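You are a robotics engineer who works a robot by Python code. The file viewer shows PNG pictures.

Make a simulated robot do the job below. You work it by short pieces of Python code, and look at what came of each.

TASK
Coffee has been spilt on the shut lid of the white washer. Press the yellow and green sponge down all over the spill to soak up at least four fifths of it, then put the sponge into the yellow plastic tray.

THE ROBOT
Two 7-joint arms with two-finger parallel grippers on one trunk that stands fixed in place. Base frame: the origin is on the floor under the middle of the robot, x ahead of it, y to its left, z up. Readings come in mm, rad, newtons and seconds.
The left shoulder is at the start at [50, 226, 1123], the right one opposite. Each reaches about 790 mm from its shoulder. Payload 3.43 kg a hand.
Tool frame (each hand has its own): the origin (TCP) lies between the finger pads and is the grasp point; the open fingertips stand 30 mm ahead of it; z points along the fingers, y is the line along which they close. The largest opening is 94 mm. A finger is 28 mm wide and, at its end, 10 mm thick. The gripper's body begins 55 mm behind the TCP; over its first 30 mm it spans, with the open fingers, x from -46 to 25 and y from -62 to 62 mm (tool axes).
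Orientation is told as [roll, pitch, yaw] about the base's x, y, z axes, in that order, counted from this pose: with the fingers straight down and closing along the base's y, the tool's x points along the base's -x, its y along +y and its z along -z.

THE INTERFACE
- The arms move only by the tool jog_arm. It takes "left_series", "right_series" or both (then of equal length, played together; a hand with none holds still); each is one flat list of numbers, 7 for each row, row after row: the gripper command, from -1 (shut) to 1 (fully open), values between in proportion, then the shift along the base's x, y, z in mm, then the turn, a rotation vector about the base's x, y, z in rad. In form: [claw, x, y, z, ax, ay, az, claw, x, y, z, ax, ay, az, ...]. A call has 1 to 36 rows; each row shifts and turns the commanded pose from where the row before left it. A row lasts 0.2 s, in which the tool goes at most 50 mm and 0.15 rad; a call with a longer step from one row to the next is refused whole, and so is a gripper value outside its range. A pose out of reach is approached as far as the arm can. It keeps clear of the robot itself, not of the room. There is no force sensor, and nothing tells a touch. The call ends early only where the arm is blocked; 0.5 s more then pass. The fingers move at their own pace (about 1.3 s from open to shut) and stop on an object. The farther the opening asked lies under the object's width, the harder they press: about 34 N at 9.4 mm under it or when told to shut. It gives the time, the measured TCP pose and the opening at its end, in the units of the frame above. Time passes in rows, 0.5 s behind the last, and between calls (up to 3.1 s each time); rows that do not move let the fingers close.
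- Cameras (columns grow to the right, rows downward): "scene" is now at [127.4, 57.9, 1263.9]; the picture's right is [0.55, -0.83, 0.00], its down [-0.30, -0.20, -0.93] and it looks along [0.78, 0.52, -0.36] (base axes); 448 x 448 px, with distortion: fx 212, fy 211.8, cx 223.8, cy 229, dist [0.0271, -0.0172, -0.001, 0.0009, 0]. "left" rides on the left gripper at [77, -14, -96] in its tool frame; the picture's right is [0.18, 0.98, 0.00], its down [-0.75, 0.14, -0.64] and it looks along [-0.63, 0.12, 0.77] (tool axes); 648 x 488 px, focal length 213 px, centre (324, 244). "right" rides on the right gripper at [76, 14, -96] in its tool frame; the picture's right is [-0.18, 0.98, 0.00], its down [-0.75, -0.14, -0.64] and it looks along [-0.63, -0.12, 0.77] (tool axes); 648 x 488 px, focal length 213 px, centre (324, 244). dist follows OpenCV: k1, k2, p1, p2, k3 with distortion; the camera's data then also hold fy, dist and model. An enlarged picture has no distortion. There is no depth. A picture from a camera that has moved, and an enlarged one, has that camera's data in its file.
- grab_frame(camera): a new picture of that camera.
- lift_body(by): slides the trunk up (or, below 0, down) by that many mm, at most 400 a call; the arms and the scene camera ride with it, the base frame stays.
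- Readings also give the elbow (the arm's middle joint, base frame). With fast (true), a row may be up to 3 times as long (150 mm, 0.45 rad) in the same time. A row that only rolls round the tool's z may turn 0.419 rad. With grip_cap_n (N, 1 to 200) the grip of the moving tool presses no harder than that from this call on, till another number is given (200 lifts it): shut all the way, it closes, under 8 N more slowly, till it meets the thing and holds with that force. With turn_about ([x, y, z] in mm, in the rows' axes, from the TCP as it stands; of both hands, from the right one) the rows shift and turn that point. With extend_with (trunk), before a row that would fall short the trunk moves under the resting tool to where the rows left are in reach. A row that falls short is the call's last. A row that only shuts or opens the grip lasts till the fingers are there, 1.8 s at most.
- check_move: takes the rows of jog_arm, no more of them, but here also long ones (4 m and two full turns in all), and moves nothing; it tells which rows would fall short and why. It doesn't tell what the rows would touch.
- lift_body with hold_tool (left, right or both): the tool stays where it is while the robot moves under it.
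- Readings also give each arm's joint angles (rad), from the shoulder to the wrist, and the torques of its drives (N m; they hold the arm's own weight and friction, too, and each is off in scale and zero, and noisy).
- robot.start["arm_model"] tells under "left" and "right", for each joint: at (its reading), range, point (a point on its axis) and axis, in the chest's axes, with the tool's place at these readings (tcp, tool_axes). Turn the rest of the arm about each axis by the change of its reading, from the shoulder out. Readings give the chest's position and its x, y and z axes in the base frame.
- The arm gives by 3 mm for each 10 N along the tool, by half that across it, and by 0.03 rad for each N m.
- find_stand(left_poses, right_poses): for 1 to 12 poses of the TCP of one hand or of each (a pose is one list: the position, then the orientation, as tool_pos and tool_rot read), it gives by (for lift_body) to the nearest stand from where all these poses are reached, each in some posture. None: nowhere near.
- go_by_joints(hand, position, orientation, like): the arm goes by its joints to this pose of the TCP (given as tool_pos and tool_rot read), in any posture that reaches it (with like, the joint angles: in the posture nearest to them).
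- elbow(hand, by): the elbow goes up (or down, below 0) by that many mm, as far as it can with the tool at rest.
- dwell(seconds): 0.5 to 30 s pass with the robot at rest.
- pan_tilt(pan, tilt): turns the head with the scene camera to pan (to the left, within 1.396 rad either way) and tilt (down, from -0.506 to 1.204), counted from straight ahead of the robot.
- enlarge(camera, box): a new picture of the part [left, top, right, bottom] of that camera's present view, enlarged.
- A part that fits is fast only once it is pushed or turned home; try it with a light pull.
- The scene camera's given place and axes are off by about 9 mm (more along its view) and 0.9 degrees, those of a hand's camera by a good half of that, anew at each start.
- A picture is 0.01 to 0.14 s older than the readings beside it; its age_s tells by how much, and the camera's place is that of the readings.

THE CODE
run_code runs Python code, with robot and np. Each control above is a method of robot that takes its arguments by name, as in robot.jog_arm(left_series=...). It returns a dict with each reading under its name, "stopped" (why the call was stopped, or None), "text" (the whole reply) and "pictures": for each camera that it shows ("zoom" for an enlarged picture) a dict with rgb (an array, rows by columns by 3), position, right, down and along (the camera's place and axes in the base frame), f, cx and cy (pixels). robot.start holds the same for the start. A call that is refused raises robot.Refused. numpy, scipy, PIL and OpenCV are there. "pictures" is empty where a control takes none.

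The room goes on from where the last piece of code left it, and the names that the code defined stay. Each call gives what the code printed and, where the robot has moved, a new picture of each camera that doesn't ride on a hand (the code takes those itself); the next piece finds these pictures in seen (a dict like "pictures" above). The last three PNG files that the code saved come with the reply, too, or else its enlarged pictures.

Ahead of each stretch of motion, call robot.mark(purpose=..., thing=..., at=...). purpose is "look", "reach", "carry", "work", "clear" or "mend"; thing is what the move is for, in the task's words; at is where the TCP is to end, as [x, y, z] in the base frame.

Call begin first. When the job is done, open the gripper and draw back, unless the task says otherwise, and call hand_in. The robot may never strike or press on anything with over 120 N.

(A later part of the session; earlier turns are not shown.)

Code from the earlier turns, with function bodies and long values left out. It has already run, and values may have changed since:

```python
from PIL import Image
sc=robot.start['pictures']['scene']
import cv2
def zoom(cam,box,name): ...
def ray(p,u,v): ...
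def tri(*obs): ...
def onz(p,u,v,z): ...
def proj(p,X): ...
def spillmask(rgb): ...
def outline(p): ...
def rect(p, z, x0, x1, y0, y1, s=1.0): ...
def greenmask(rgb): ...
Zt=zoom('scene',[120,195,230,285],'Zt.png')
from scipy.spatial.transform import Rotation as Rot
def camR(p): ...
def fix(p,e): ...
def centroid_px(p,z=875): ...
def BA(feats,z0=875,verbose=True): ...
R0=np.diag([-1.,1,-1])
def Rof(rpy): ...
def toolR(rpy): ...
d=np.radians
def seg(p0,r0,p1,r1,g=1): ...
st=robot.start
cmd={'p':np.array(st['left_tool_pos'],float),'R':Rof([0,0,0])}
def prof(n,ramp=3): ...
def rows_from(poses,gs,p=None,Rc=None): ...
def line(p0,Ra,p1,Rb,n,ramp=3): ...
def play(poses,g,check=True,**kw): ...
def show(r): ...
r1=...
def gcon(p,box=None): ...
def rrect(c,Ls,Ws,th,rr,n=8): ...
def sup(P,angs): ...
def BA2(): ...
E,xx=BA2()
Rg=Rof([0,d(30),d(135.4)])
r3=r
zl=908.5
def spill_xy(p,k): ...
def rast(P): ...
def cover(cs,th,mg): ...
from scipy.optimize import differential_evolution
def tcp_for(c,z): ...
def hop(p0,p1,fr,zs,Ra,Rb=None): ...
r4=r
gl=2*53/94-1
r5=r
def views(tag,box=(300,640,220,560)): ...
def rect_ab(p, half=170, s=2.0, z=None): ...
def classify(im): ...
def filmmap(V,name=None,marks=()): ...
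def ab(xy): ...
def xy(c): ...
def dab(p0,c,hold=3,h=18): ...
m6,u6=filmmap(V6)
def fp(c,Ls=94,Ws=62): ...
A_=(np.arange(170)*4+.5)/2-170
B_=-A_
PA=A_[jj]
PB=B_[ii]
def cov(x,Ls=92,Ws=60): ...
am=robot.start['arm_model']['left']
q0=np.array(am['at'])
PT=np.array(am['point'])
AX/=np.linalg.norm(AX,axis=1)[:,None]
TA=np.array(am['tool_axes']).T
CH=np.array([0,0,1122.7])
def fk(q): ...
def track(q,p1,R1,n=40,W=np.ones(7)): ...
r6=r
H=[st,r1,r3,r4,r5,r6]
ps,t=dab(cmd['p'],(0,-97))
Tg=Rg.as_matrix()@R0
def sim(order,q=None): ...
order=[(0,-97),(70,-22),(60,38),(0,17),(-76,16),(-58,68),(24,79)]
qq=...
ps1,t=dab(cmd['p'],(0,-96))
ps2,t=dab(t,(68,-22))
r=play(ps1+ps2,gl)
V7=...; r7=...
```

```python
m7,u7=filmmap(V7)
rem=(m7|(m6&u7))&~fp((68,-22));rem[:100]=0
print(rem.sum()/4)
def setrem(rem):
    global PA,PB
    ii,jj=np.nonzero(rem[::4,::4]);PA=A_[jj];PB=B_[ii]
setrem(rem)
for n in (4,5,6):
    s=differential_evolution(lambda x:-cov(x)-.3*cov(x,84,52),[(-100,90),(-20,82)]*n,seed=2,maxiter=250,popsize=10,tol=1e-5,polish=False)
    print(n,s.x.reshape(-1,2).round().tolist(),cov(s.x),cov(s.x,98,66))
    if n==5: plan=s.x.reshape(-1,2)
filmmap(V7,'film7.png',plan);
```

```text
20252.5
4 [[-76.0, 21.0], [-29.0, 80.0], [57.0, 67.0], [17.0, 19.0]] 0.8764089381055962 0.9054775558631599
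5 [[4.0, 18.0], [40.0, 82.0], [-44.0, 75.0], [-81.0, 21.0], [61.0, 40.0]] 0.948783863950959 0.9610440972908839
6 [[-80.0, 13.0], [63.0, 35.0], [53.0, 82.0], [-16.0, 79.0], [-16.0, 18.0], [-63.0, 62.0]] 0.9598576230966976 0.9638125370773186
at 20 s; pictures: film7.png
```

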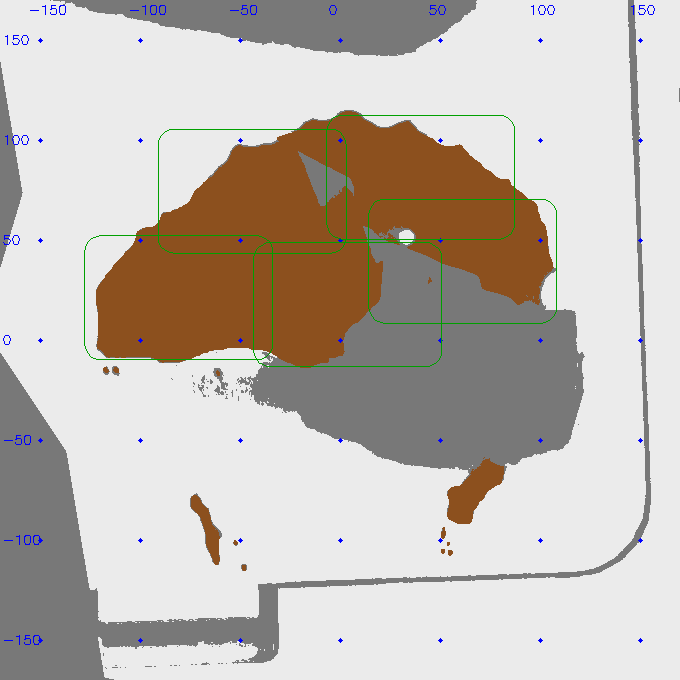

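```python
qq=sim([(66,42),(32,85),(-50,76),(-84,20),(-2,20)],np.array(r7['left_joint angles']))
ps1,t=dab(cmd['p'],(66,42));ps2,t=dab(t,(30,86))
robot.mark(purpose='work',thing='press the sponge on the coffee spill',at=[float(v) for v in t])
r=play(ps1+ps2,gl)
if r is not None: V8=views('8');r8=r
```

```text
(66, 42) [-0.96  2.13  0.62  1.41 -0.78  0.83 -0.81] [ 199.  478. 1206.] [-258. -131.]
(32, 85) [-1.04  2.1   0.67  1.22 -0.71  0.94 -0.99] [ 200.  481. 1192.] [-261. -128.]
(-50, 76) [-0.84  1.85  0.59  1.35 -0.87  1.03 -1.01] [ 132.  514. 1174.] [-332. -151.]
(-84, 20) [-0.58  1.51  0.61  1.65 -1.25  1.21 -0.79] [  61.  530. 1109.] [-394. -191.]
(-2, 20) [-0.77  1.85  0.57  1.61 -1.02  0.92 -0.74] [ 128.  515. 1179.] [-335. -154.]
stopped None t 24.1 pos [550.9, 435.9, 950.3] err [ 0.6 -0.7  1. ] rot [0.002, 0.523, 2.36] w 54.6
  q [-1.023, 2.115, 0.627, 1.211, -0.667, 0.929, -1.016] tau [9.94, 5.29, 6.83, -1.94, 0.23, -0.14, 0.01] elbow [199.7, 480.6, 1197.2] chest [-1.7, 0.2, 1123.8]
at 24 s; pictures: scene, S_8.png, L_8.png, rect_8.png
```

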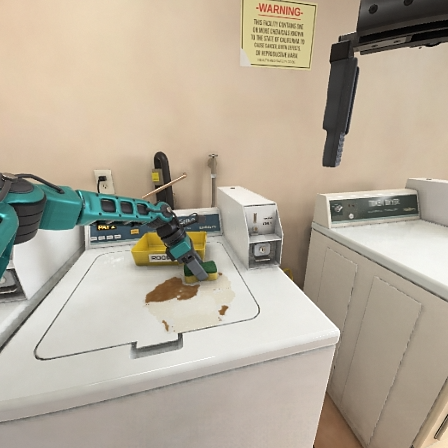

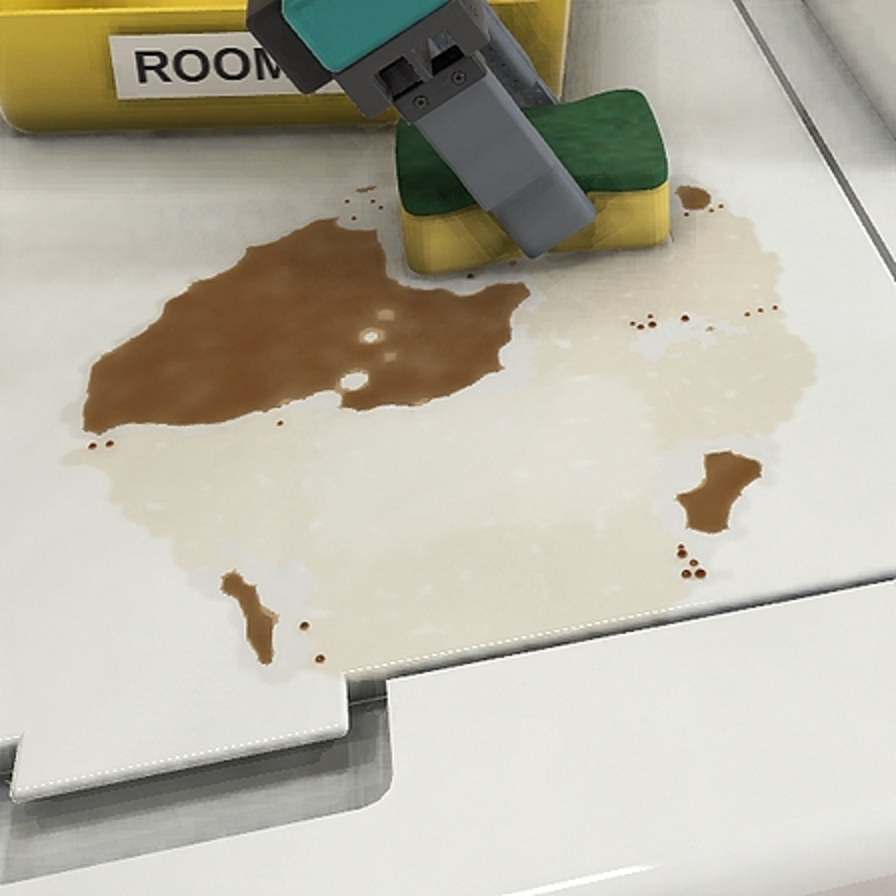

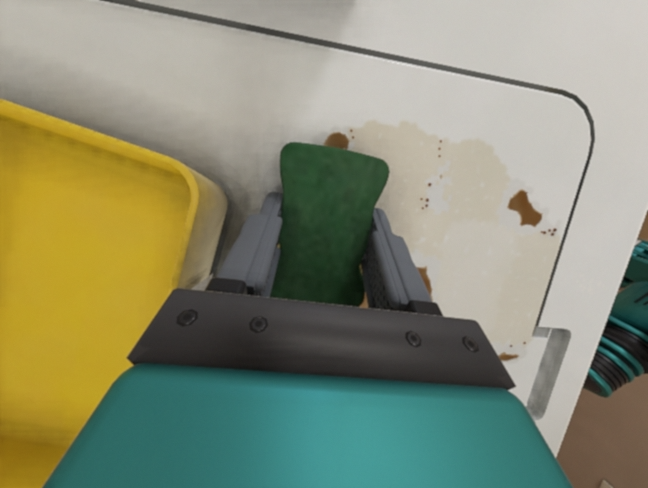

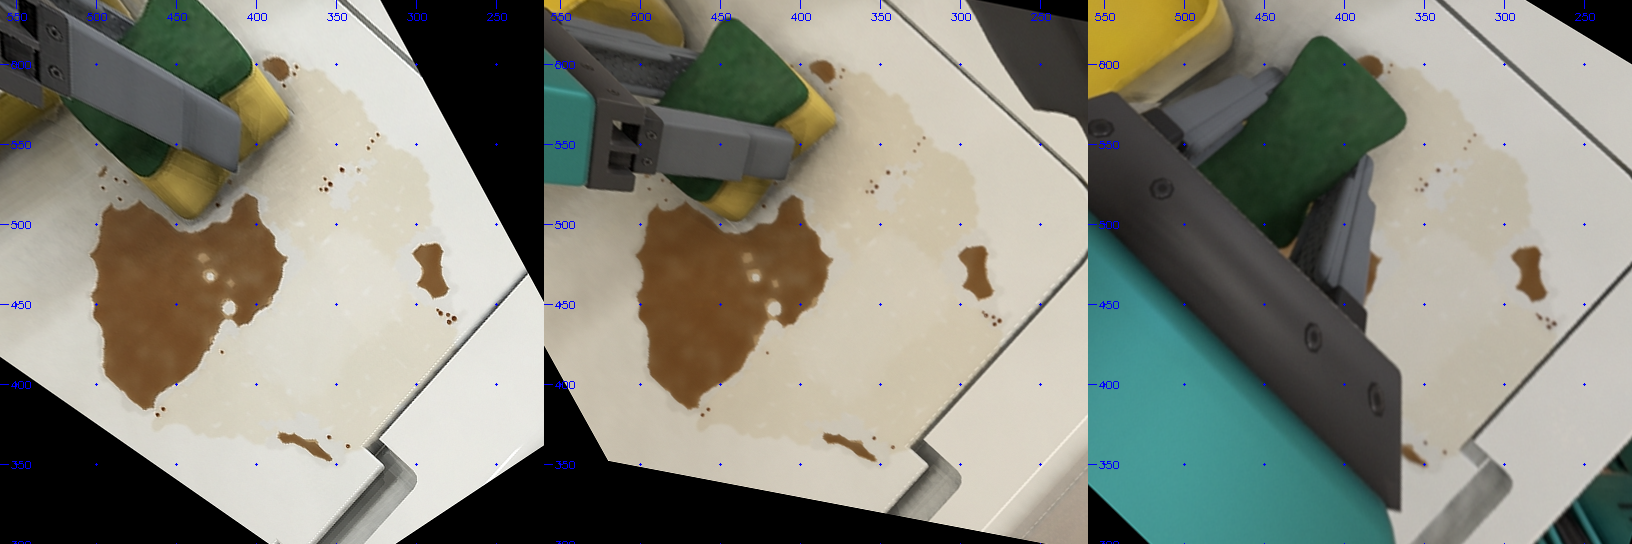

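```python
m8,u8=filmmap(V8)
rem=m8.copy();rem[:100]=0;print(rem.sum()/4);setrem(rem)
s=differential_evolution(lambda x:-cov(x)-.5*cov(x,84,52),[(-100,90),(-20,82)]*3,seed=2,maxiter=200,popsize=12,tol=1e-5,polish=False)
plan=s.x.reshape(-1,2);print(plan.round().tolist(),cov(s.x))
pb=plan[np.argmax(plan[:,1])];pl=plan[np.argmin(plan[:,0])]
assert pb[1]>60 and pl[0]<-65
ps1,t=dab(cmd['p'],pb);ps2,t=dab(t,pl)
robot.mark(purpose='work',thing='press the sponge on the coffee spill',at=[float(v) for v in t])
r=play(ps1+ps2,gl)
if r is not None: V9=views('9');r9=r
```

```text
10995.0
[[-61.0, 67.0], [-1.0, 14.0], [-85.0, 16.0]] 0.9135488557936796
stopped None t 28.6 pos [419.3, 464.4, 951.3] err [ 0.3 -2.4  2. ] rot [0.0, 0.525, 2.363] w 54.6
  q [-0.379, 1.459, 0.449, 1.674, -1.311, 1.258, -0.766] tau [5.0, 10.98, 8.64, 0.7, 0.25, -0.22, -0.01] elbow [61.3, 528.9, 1093.1] chest [-1.7, 0.2, 1123.8]
at 29 s; pictures: scene, S_9.png, L_9.png, rect_9.png
```

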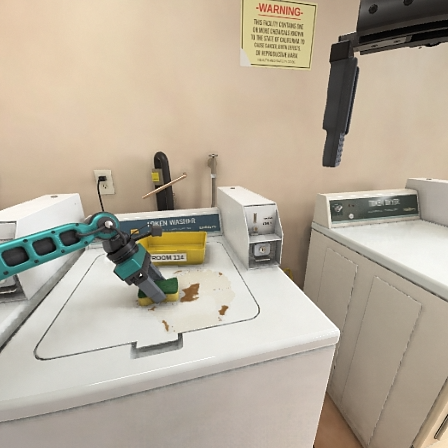

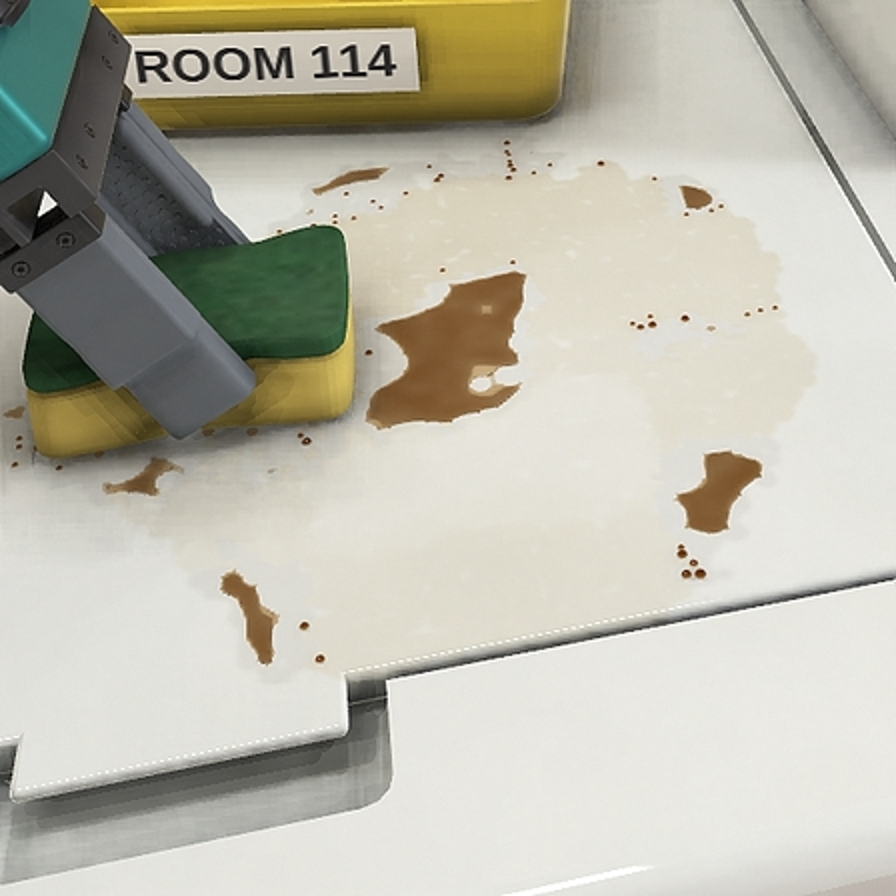

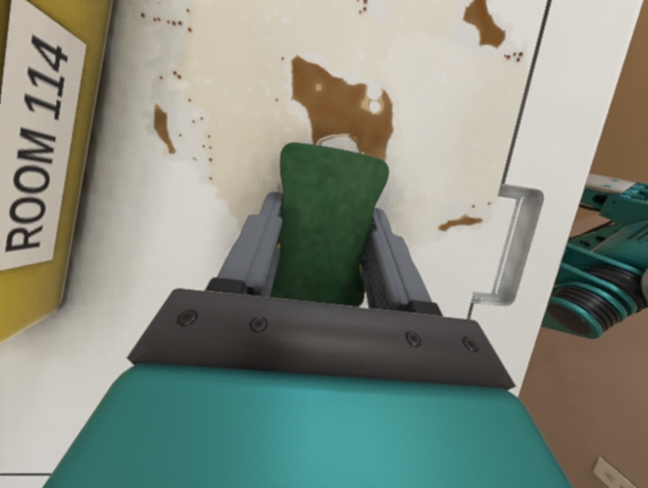

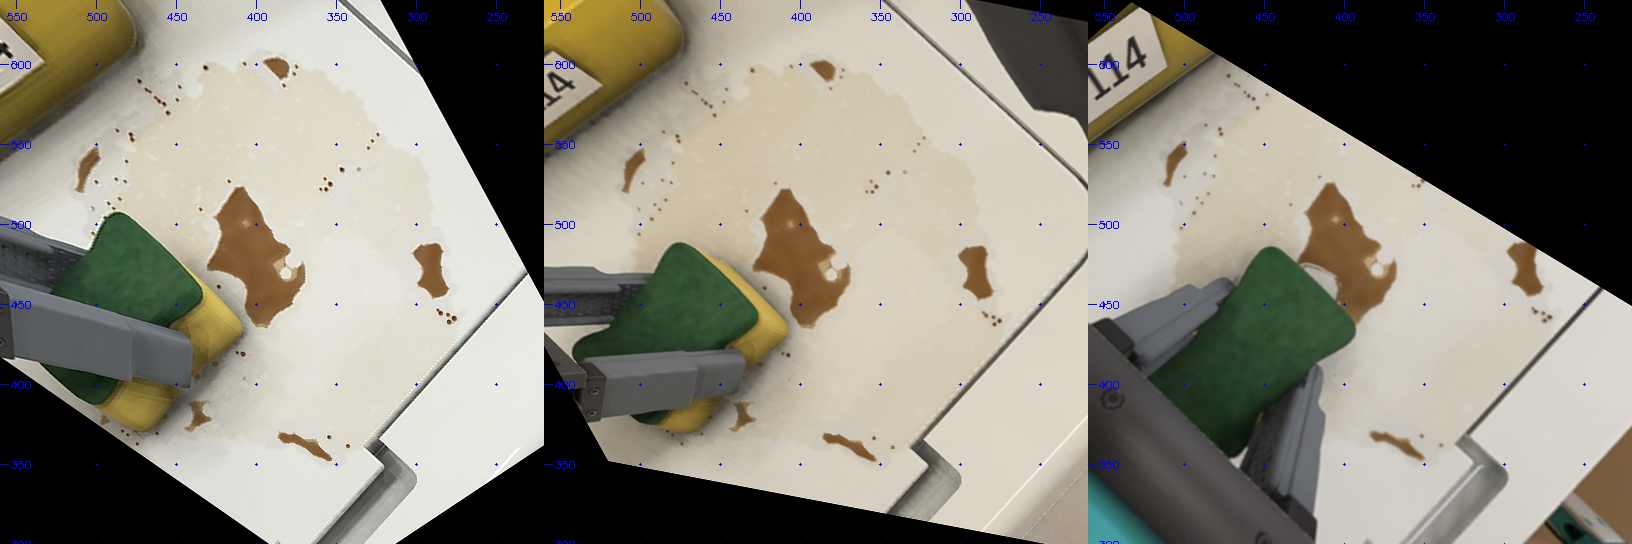

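```python
m9,u9=filmmap(V9,'film9.png',[(62,-82),(-6,19)])
n_,lab,stt,cen=cv2.connectedComponentsWithStats(m9.astype(np.uint8))
for i in range(1,n_):
    if stt[i,4]>160: x,y,w,h,a=stt[i];print('area',a/4,'a',x/2-170,(x+w)/2-170,'b',170-(y+h)/2,170-y/2)
ps1,t=dab(cmd['p'],(62,-82));ps2,t=dab(t,(-6,19))
robot.mark(purpose='work',thing='press the sponge on the coffee spill',at=[float(v) for v in t])
r=play(ps1+ps2,gl)
if r is not None: V10=views('10');r10=r
```

```text
area 197.0 a -52.0 -24.0 b 115.5 131.0
area 144.75 a 86.0 96.0 b 73.5 92.0
area 2689.0 a -34.5 22.5 b -27.0 49.5
area 118.5 a -110.5 -92.0 b -41.5 -25.0
area 482.75 a 54.5 82.0 b -92.0 -59.0
area 208.0 a -74.5 -59.0 b -112.5 -78.0
stopped None t 33.5 pos [478.9, 414.8, 949.4] err [1.2 0.9 0.1] rot [-0.002, 0.525, 2.361] w 54.6
  q [-0.717, 1.866, 0.482, 1.616, -0.988, 0.895, -0.766] tau [7.3, 7.15, 7.91, -0.74, 0.17, -0.15, 0.01] elbow [127.6, 514.5, 1188.3] chest [-1.8, 0.2, 1124.1]
at 34 s; pictures: scene, S_10.png, L_10.png, rect_10.png
```

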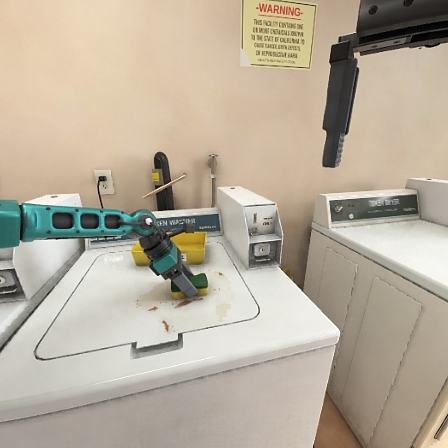

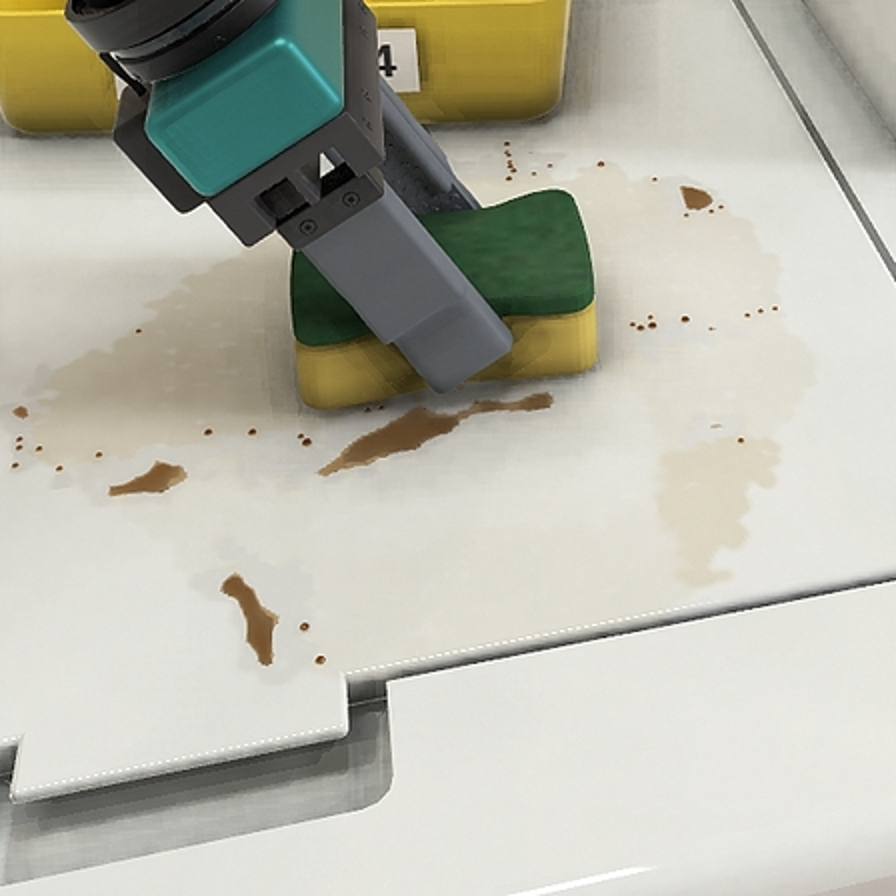

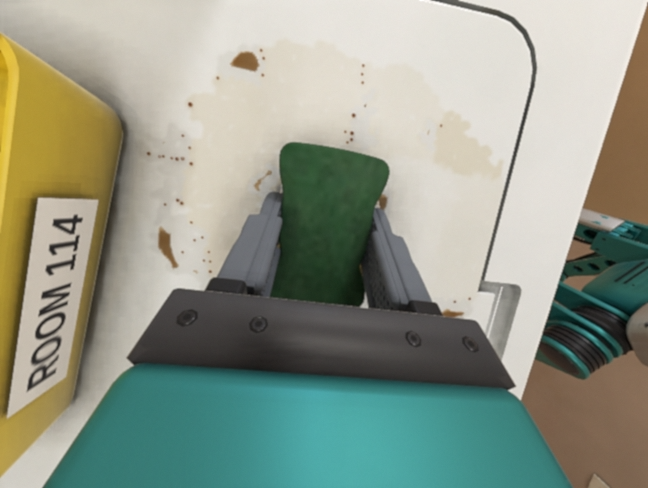

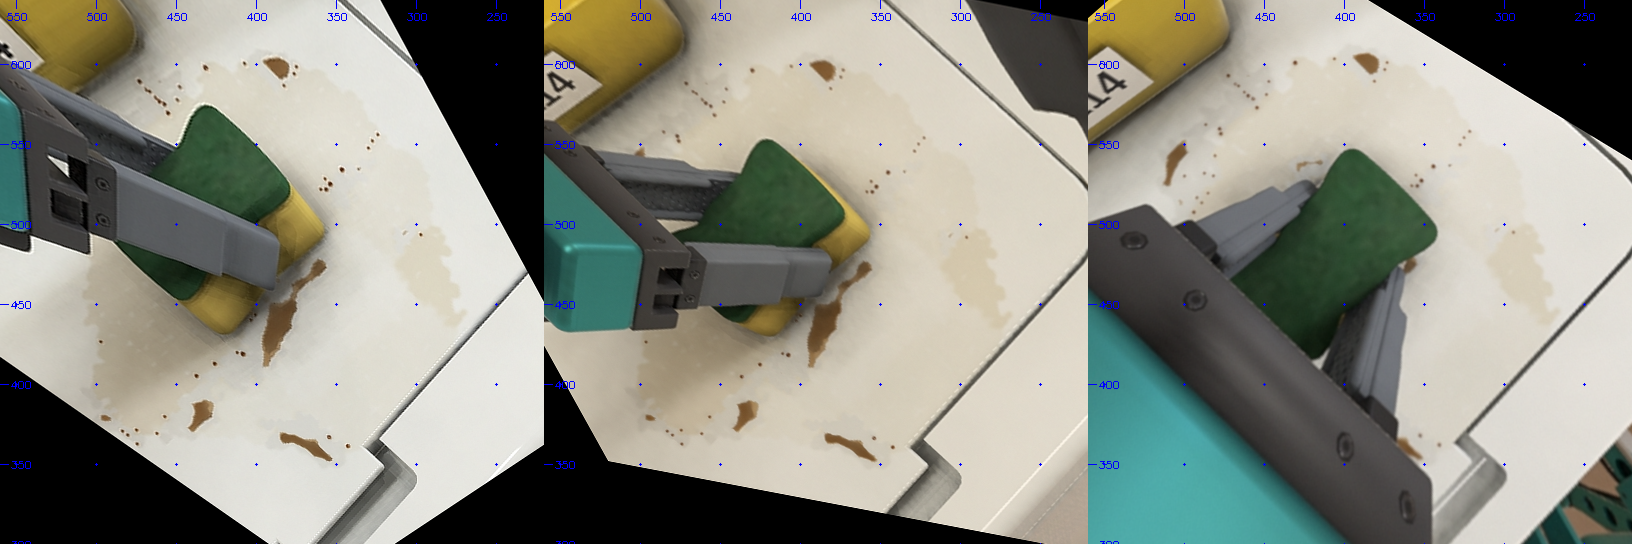

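```python
m10,u10=filmmap(V10)
def blobs(m,mn=160):
    n_,lab,stt,cen=cv2.connectedComponentsWithStats(m.astype(np.uint8));small=0;tot=0
    for i in range(1,n_):
        x,y,w,h,a=stt[i];tot+=a/4
        if a>mn: print('area',a/4,'a',x/2-170,(x+w)/2-170,'b',170-(y+h)/2,170-y/2)
        else: small+=1
    print('small',small,'total',tot)
blobs(m10)
ps1,t=dab(cmd['p'],(-13,-32))
robot.mark(purpose='work',thing='press the sponge on the coffee spill',at=[float(v) for v in t])
r=play(ps1,gl)
if r is not None: V11=views('11');r11=r
```

```text
area 145.0 a -49.5 -22.5 b 120.0 133.0
area 138.5 a 86.0 96.5 b 75.0 92.0
area 645.25 a -48.5 25.0 b -43.5 -17.5
area 153.5 a -109.5 -89.0 b -40.0 -26.5
area 191.75 a -74.5 -59.0 b -112.5 -78.5
small 39 total 1381.5
stopped None t 35.9 pos [436.1, 381.2, 950.6] err [-0.9 -1.2  1.3] rot [-0.002, 0.525, 2.363] w 54.6
  q [-0.527, 1.688, 0.422, 1.861, -1.244, 0.97, -0.536] tau [5.61, 8.88, 8.38, -0.09, 0.15, -0.23, 0.0] elbow [89.7, 525.7, 1152.5] chest [-1.7, 0.2, 1123.5]
at 36 s; pictures: scene, S_11.png, L_11.png, rect_11.png
```

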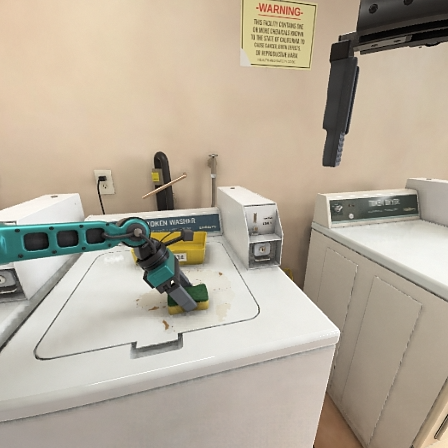

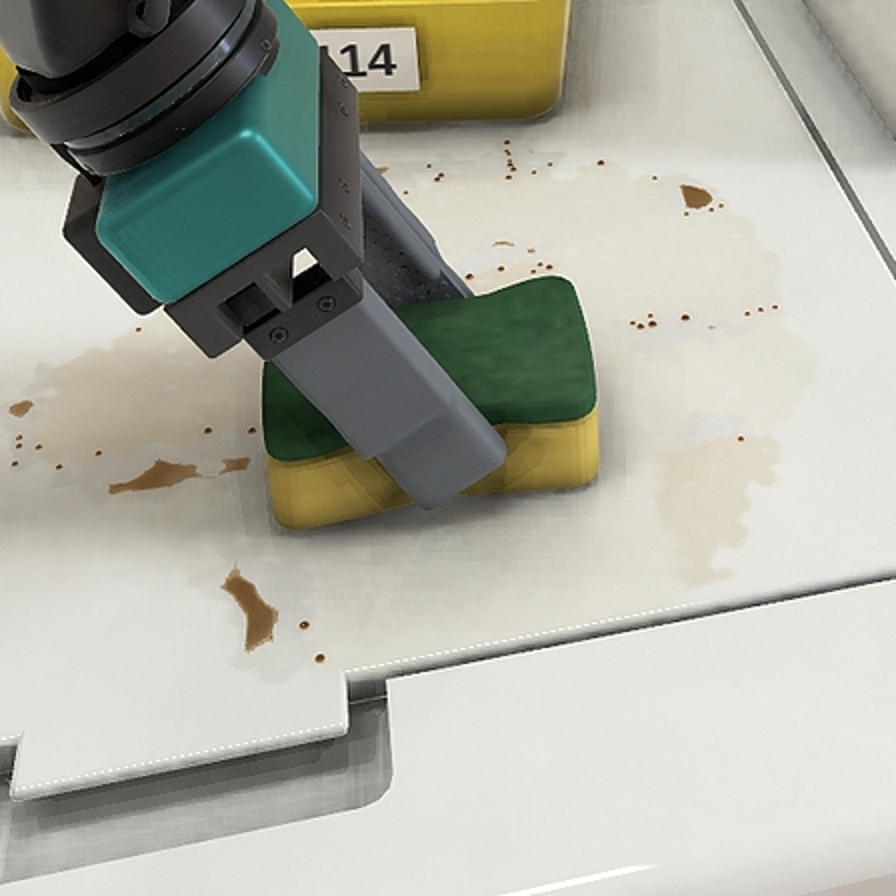

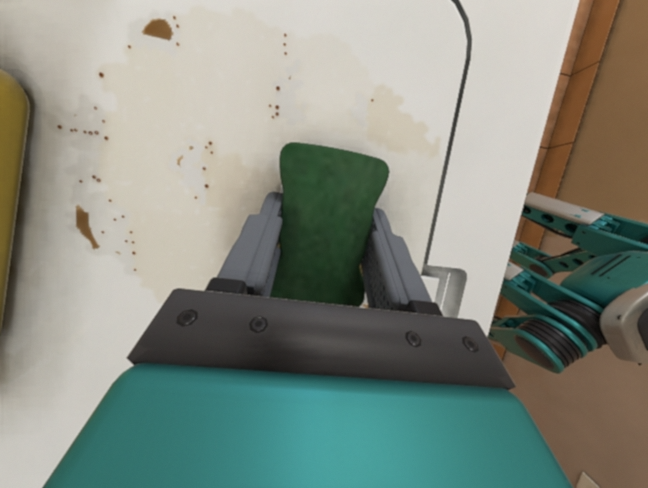

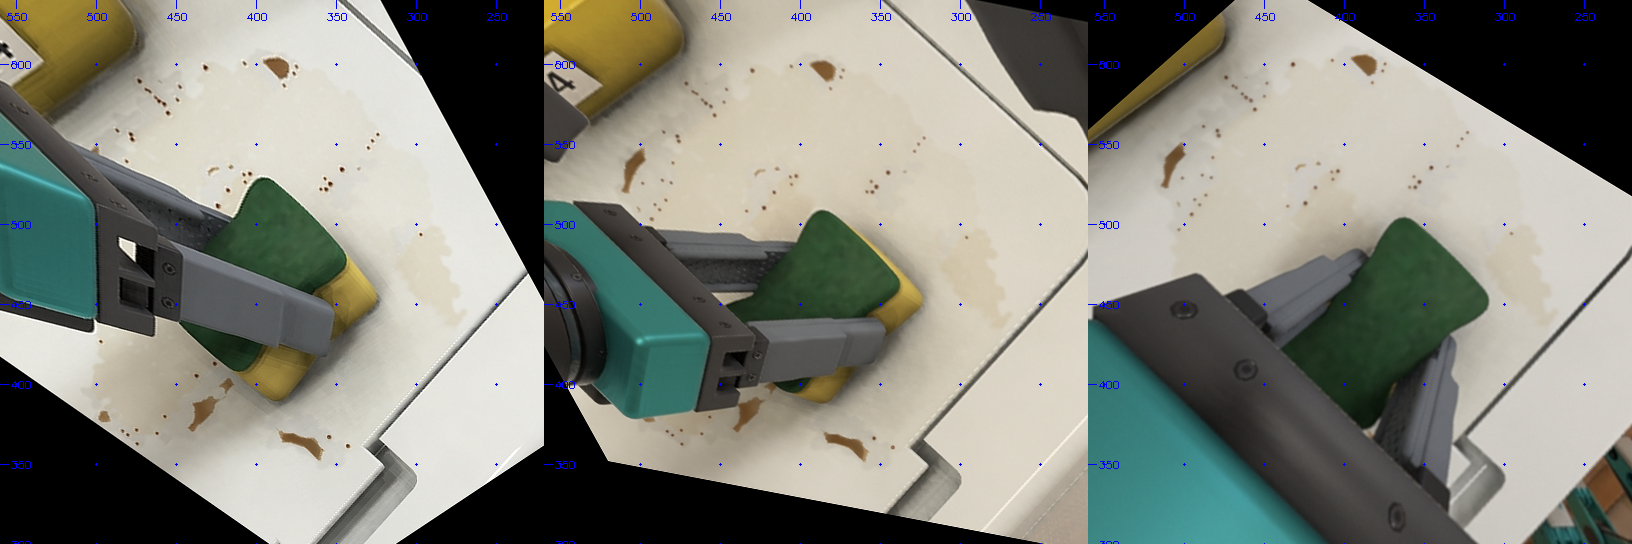

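```python
m11,u11=filmmap(V11);blobs(m11)
rim=np.array([[616,458,965],[475,653,965],[608,752,965],[746,555,965]],float)
def overlay(p,k,name,sc_=1):
    q=fix(p,E[k]);im=p['rgb'].copy()
    P=np.vstack([np.linspace(rim[i],rim[(i+1)%4],30) for i in range(4)])
    for u,v in proj(q,P):
        if 0<=u<im.shape[1] and 0<=v<im.shape[0]: cv2.circle(im,(int(round(u)),int(round(v))),1,(255,0,0),-1)
    Image.fromarray(im).save(name)
overlay(V8['l'],'l','ov8.png');overlay(V10['l'],'l','ov10.png');overlay(Zt,'s','ovs.png')
us=np.array([np.cos(d(36)),np.sin(d(36)),0])
TP=np.array([545.5,555.5,955.0])+67*us
Rt=Rof([0,d(30),d(216)])
fr=np.r_[0,prof(13,4)[1:],1,1,1,1,1]
zs=[957,972,992,1012,1027,1033,1035,1035,1035,1035,1035,1034,1030,1020,1000,980,966,958,955]
psT=hop(cmd['p'],TP,fr,zs,Rg,Rt)
print(TP,[ (round(ab(p)[1]),round(p[2])) for p,_ in psT])
print(robot.check_move(left_series=[float(x) for x in rows_from(psT,[gl]*len(psT)).ravel()])['text'])
qq=np.array(r11['left_joint angles'])
for p_,R_ in psT: qq=track(qq,p_,R_.as_matrix()@R0,n=8);print(qq.round(2),fk(qq)[3][3].round())
```

```text
area 242.75 a -52.0 -25.0 b 115.5 133.0
area 139.25 a 86.0 96.5 b 75.0 92.5
area 184.75 a -110.0 -84.5 b -39.0 -26.0
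area 171.75 a -74.5 -59.5 b -107.0 -78.0
small 42 total 897.25
[599.70413862 594.8816119  955.        ] [(-32, 957), (-27, 972), (-15, 992), (4, 1012), (30, 1027), (58, 1033), (87, 1035), (115, 1035), (143, 1035), (171, 1035), (198, 1035), (217, 1034), (229, 1030), (234, 1020), (234, 1000), (234, 980), (234, 966), (234, 958), (234, 955)]
every row is in reach
[-0.51  1.68  0.43  1.86 -1.24  1.   -0.53] [  87.  527. 1151.]
[-0.48  1.69  0.44  1.85 -1.24  1.04 -0.5 ] [  86.  526. 1153.]
[-0.45  1.71  0.46  1.82 -1.24  1.07 -0.44] [  88.  525. 1160.]
[-0.43  1.74  0.47  1.77 -1.23  1.08 -0.36] [  91.  523. 1171.]
[-0.43  1.8   0.48  1.69 -1.24  1.07 -0.26] [  98.  520. 1185.]
[-0.47  1.86  0.47  1.62 -1.24  1.03 -0.15] [ 109.  514. 1199.]
[-0.52  1.92  0.47  1.53 -1.24  0.98 -0.04] [ 122.  508. 1213.]
[-0.58  1.99  0.46  1.44 -1.24  0.94  0.07] [ 138.  499. 1224.]
[-0.66  2.07  0.46  1.32 -1.22  0.91  0.18] [ 158.  488. 1233.]
[-0.75  2.15  0.47  1.19 -1.18  0.9   0.27] [ 182.  475. 1237.]
[-0.85  2.22  0.48  1.03 -1.14  0.91  0.34] [ 206.  461. 1236.]
[-0.94  2.28  0.5   0.89 -1.09  0.93  0.38] [ 227.  449. 1230.]
[-1.01  2.32  0.51  0.79 -1.06  0.94  0.4 ] [ 241.  441. 1222.]
[-1.06  2.33  0.52  0.75 -1.05  0.93  0.41] [ 247.  438. 1215.]
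[-1.09  2.33  0.52  0.77 -1.05  0.89  0.43] [ 249.  440. 1208.]
[-1.12  2.32  0.51  0.78 -1.05  0.85  0.44] [ 250.  441. 1200.]
[-1.15  2.32  0.51  0.79 -1.05  0.82  0.45] [ 252.  442. 1195.]
[-1.17  2.32  0.51  0.79 -1.05  0.8   0.45] [ 253.  442. 1191.]
[-1.17  2.32  0.52  0.79 -1.05  0.8   0.45] [ 254.  442. 1190.]
at 36 s; pictures: scene, ov8.png, ov10.png, ovs.png
```

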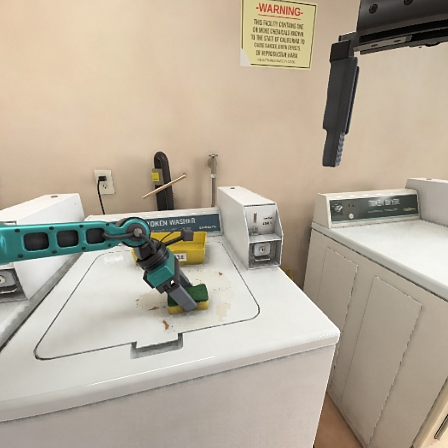

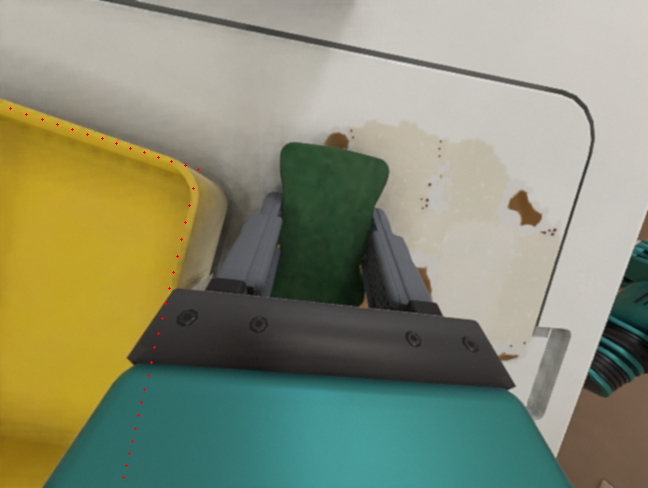

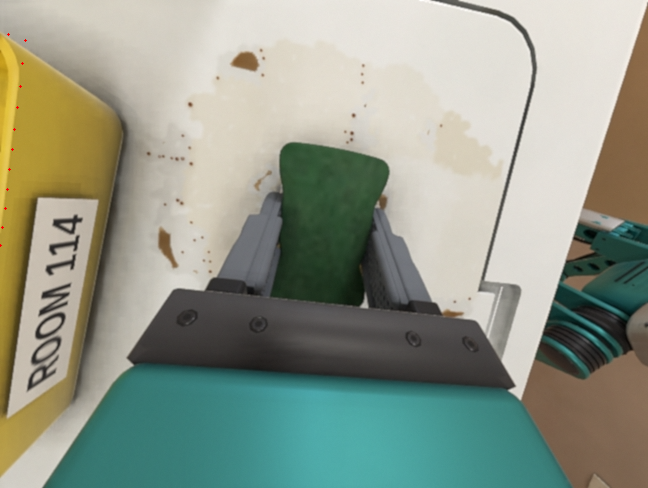

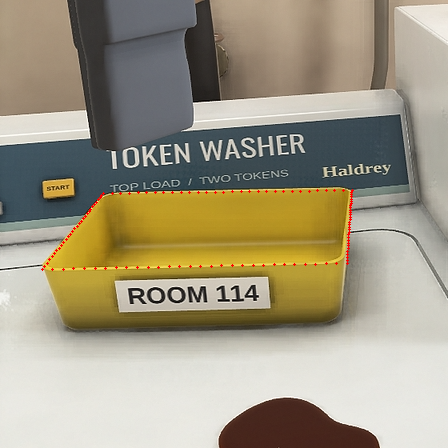

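```python
robot.mark(purpose='carry',thing='sponge into the yellow plastic tray',at=[float(v) for v in TP])
r=play(psT,gl)
if r is not None:
    r12=r;V12=views('12')
    S7=zoom('scene',[120,190,230,290],'S7.png')
    m12,u12=filmmap({k:V12[k] for k in 'sr'});blobs(m12)
```

```text
stopped None t 40.1 pos [599.3, 594.8, 955.4] err [-0.4 -0.1  0.4] rot [0.0, 0.529, -2.514] w 54.6
  q [-1.161, 2.33, 0.475, 0.789, -1.014, 0.785, 0.442] tau [12.04, 4.48, 4.46, -4.04, -0.19, -0.36, -0.06] elbow [255.9, 441.4, 1192.2] chest [-0.7, -0.7, 1122.7]
S7.png (448, 448, 3) 866.6 422.5 178.9
area 203.5 a -52.0 -24.5 b 115.0 130.5
area 147.0 a 86.0 96.0 b 73.5 92.5
area 150.75 a -109.5 -87.0 b -38.5 -26.5
area 165.5 a -73.5 -60.0 b -108.0 -79.0
small 60 total 866.75
at 40 s; pictures: scene, L_12.png, rect_12.png, S7.png
```

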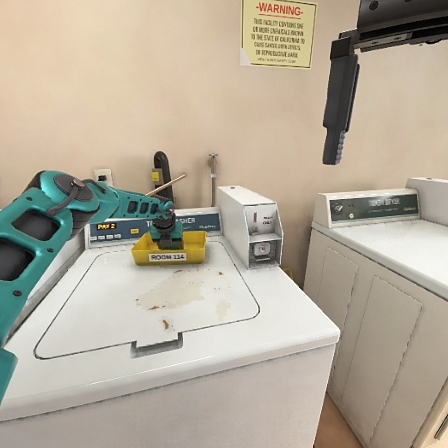

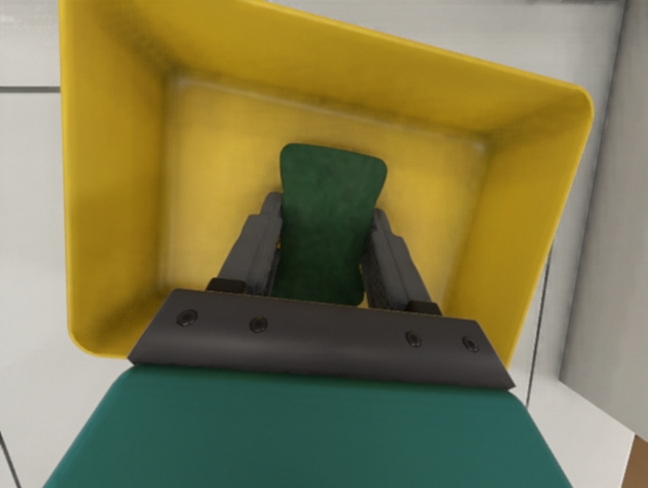

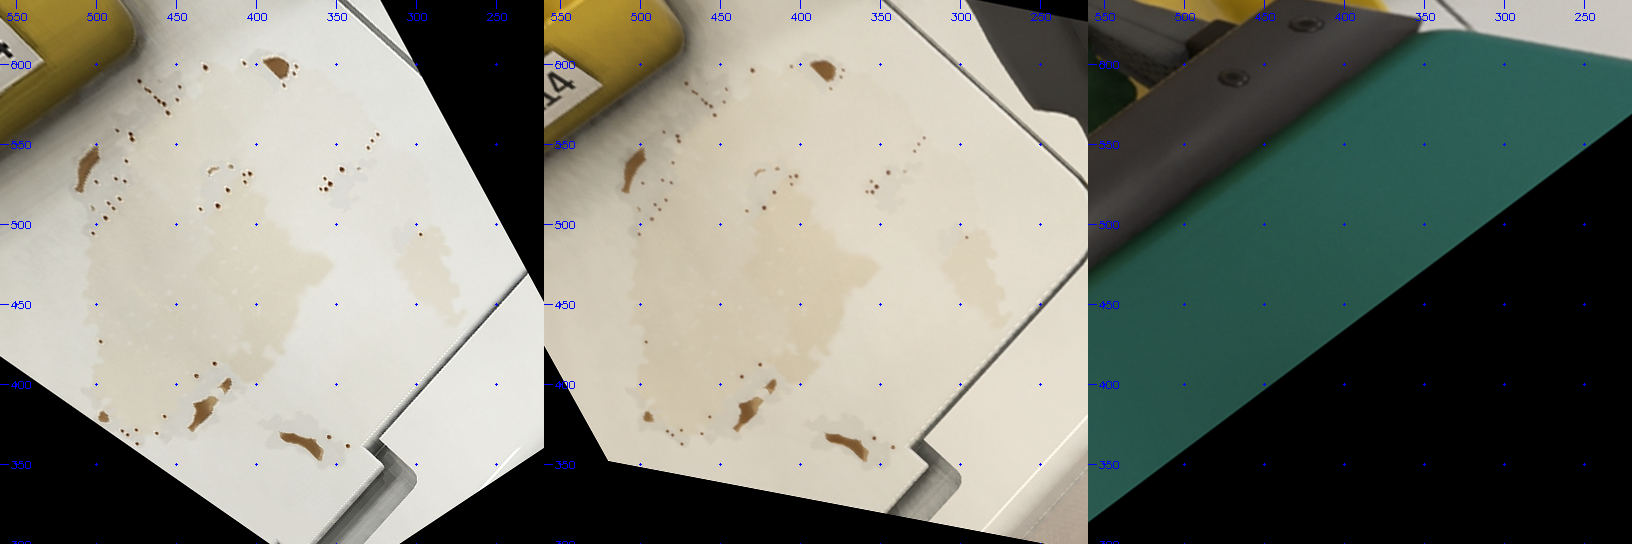

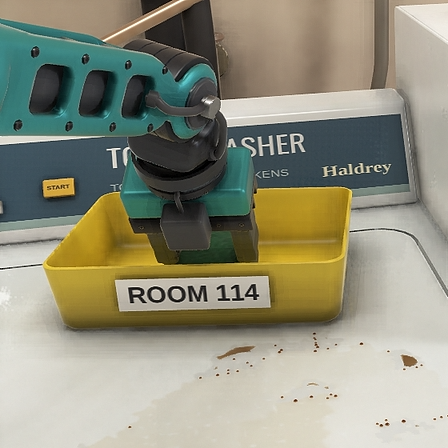

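```python
p=cmd['p']+[0,0,-2]
pe=p+np.array([0,0,130])-70*us
robot.mark(purpose='clear',thing='let go of the sponge in the yellow plastic tray',at=[float(v) for v in pe])
ps=[(p,Rt)]*4+line(p,Rt,pe,Rt,7,2.5)
r=play(ps,[gl]+[1]*(len(ps)-1))
if r is not None:
    Lf=robot.grab_frame(camera='left')['pictures']['left'];Image.fromarray(Lf['rgb']).save('Lf.png')
    S8=zoom('scene',[110,205,270,365],'S8.png')
    B8=zoom('right',[420,10,648,250],'B8.png')
```

```text
stopped None t 43.3 pos [543.5, 552.0, 1083.9] err [ 0.4 -1.7  0.9] rot [0.0, 0.529, -2.516] w 93.6
  q [-0.572, 2.288, 0.251, 1.225, -1.169, 0.969, 0.641] tau [10.59, 8.41, 6.39, -3.6, -0.46, -0.29, 0.04] elbow [176.5, 451.4, 1280.6] chest [-0.6, -0.6, 1122.6]
S8.png (448, 448, 3) 596.3 318.2 67.3
B8.png (488, 648, 3) 432.4 -10.8 475.8
at 43 s; pictures: scene, Lf.png, S8.png, B8.png
```

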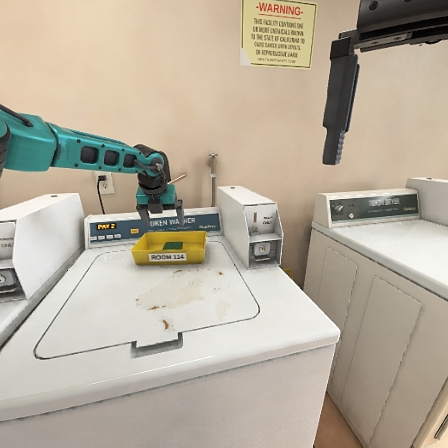

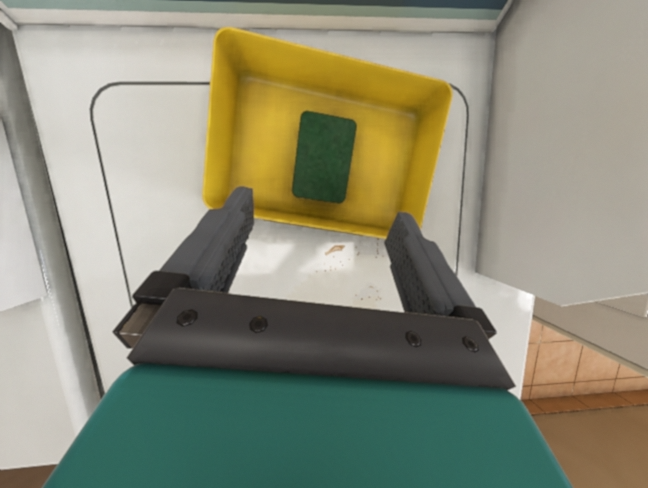

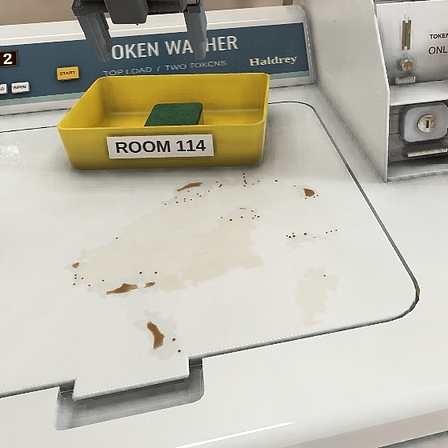

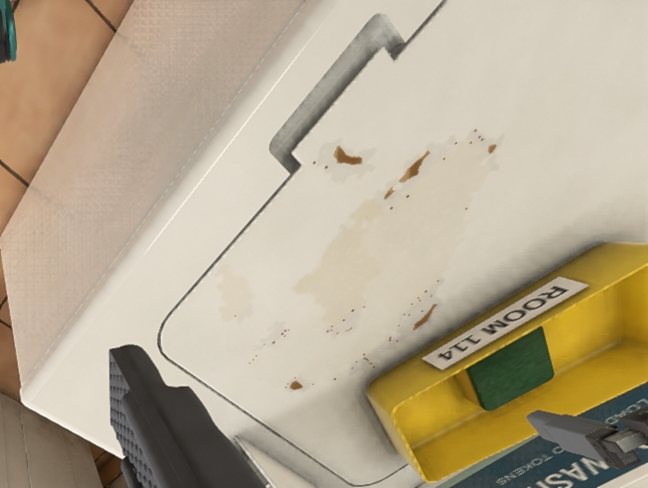

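```python
G1=zoom('scene',[225,285,275,335],'G1.png')
G2_=zoom('right',[385,85,485,200],'G2.png')
G3=zoom('scene',[150,305,225,360],'G3.png')
```

```text
G1.png (448, 448, 3) 1902.9 -10.0 -500.7
G2.png (488, 648, 3) 902.5 -147.0 674.7
G3.png (448, 448, 3) 1270.7 440.8 -393.9
at 43 s; pictures: G1.png, G2.png, G3.png
```

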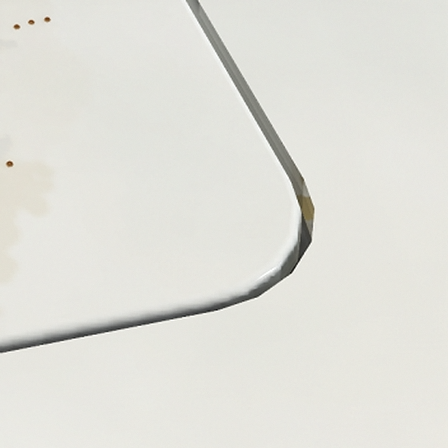

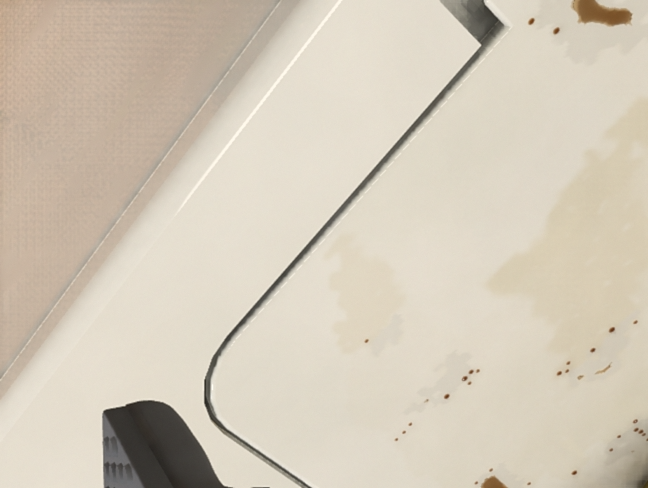

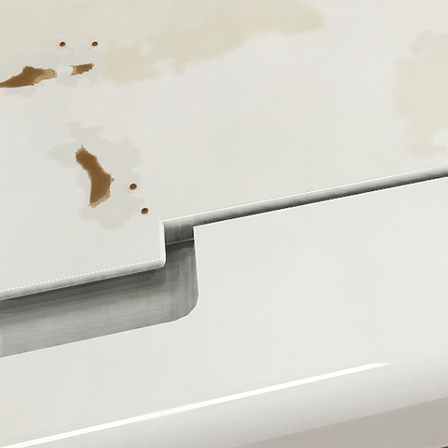

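Request:
hand_in()

```text
Handed in.
```

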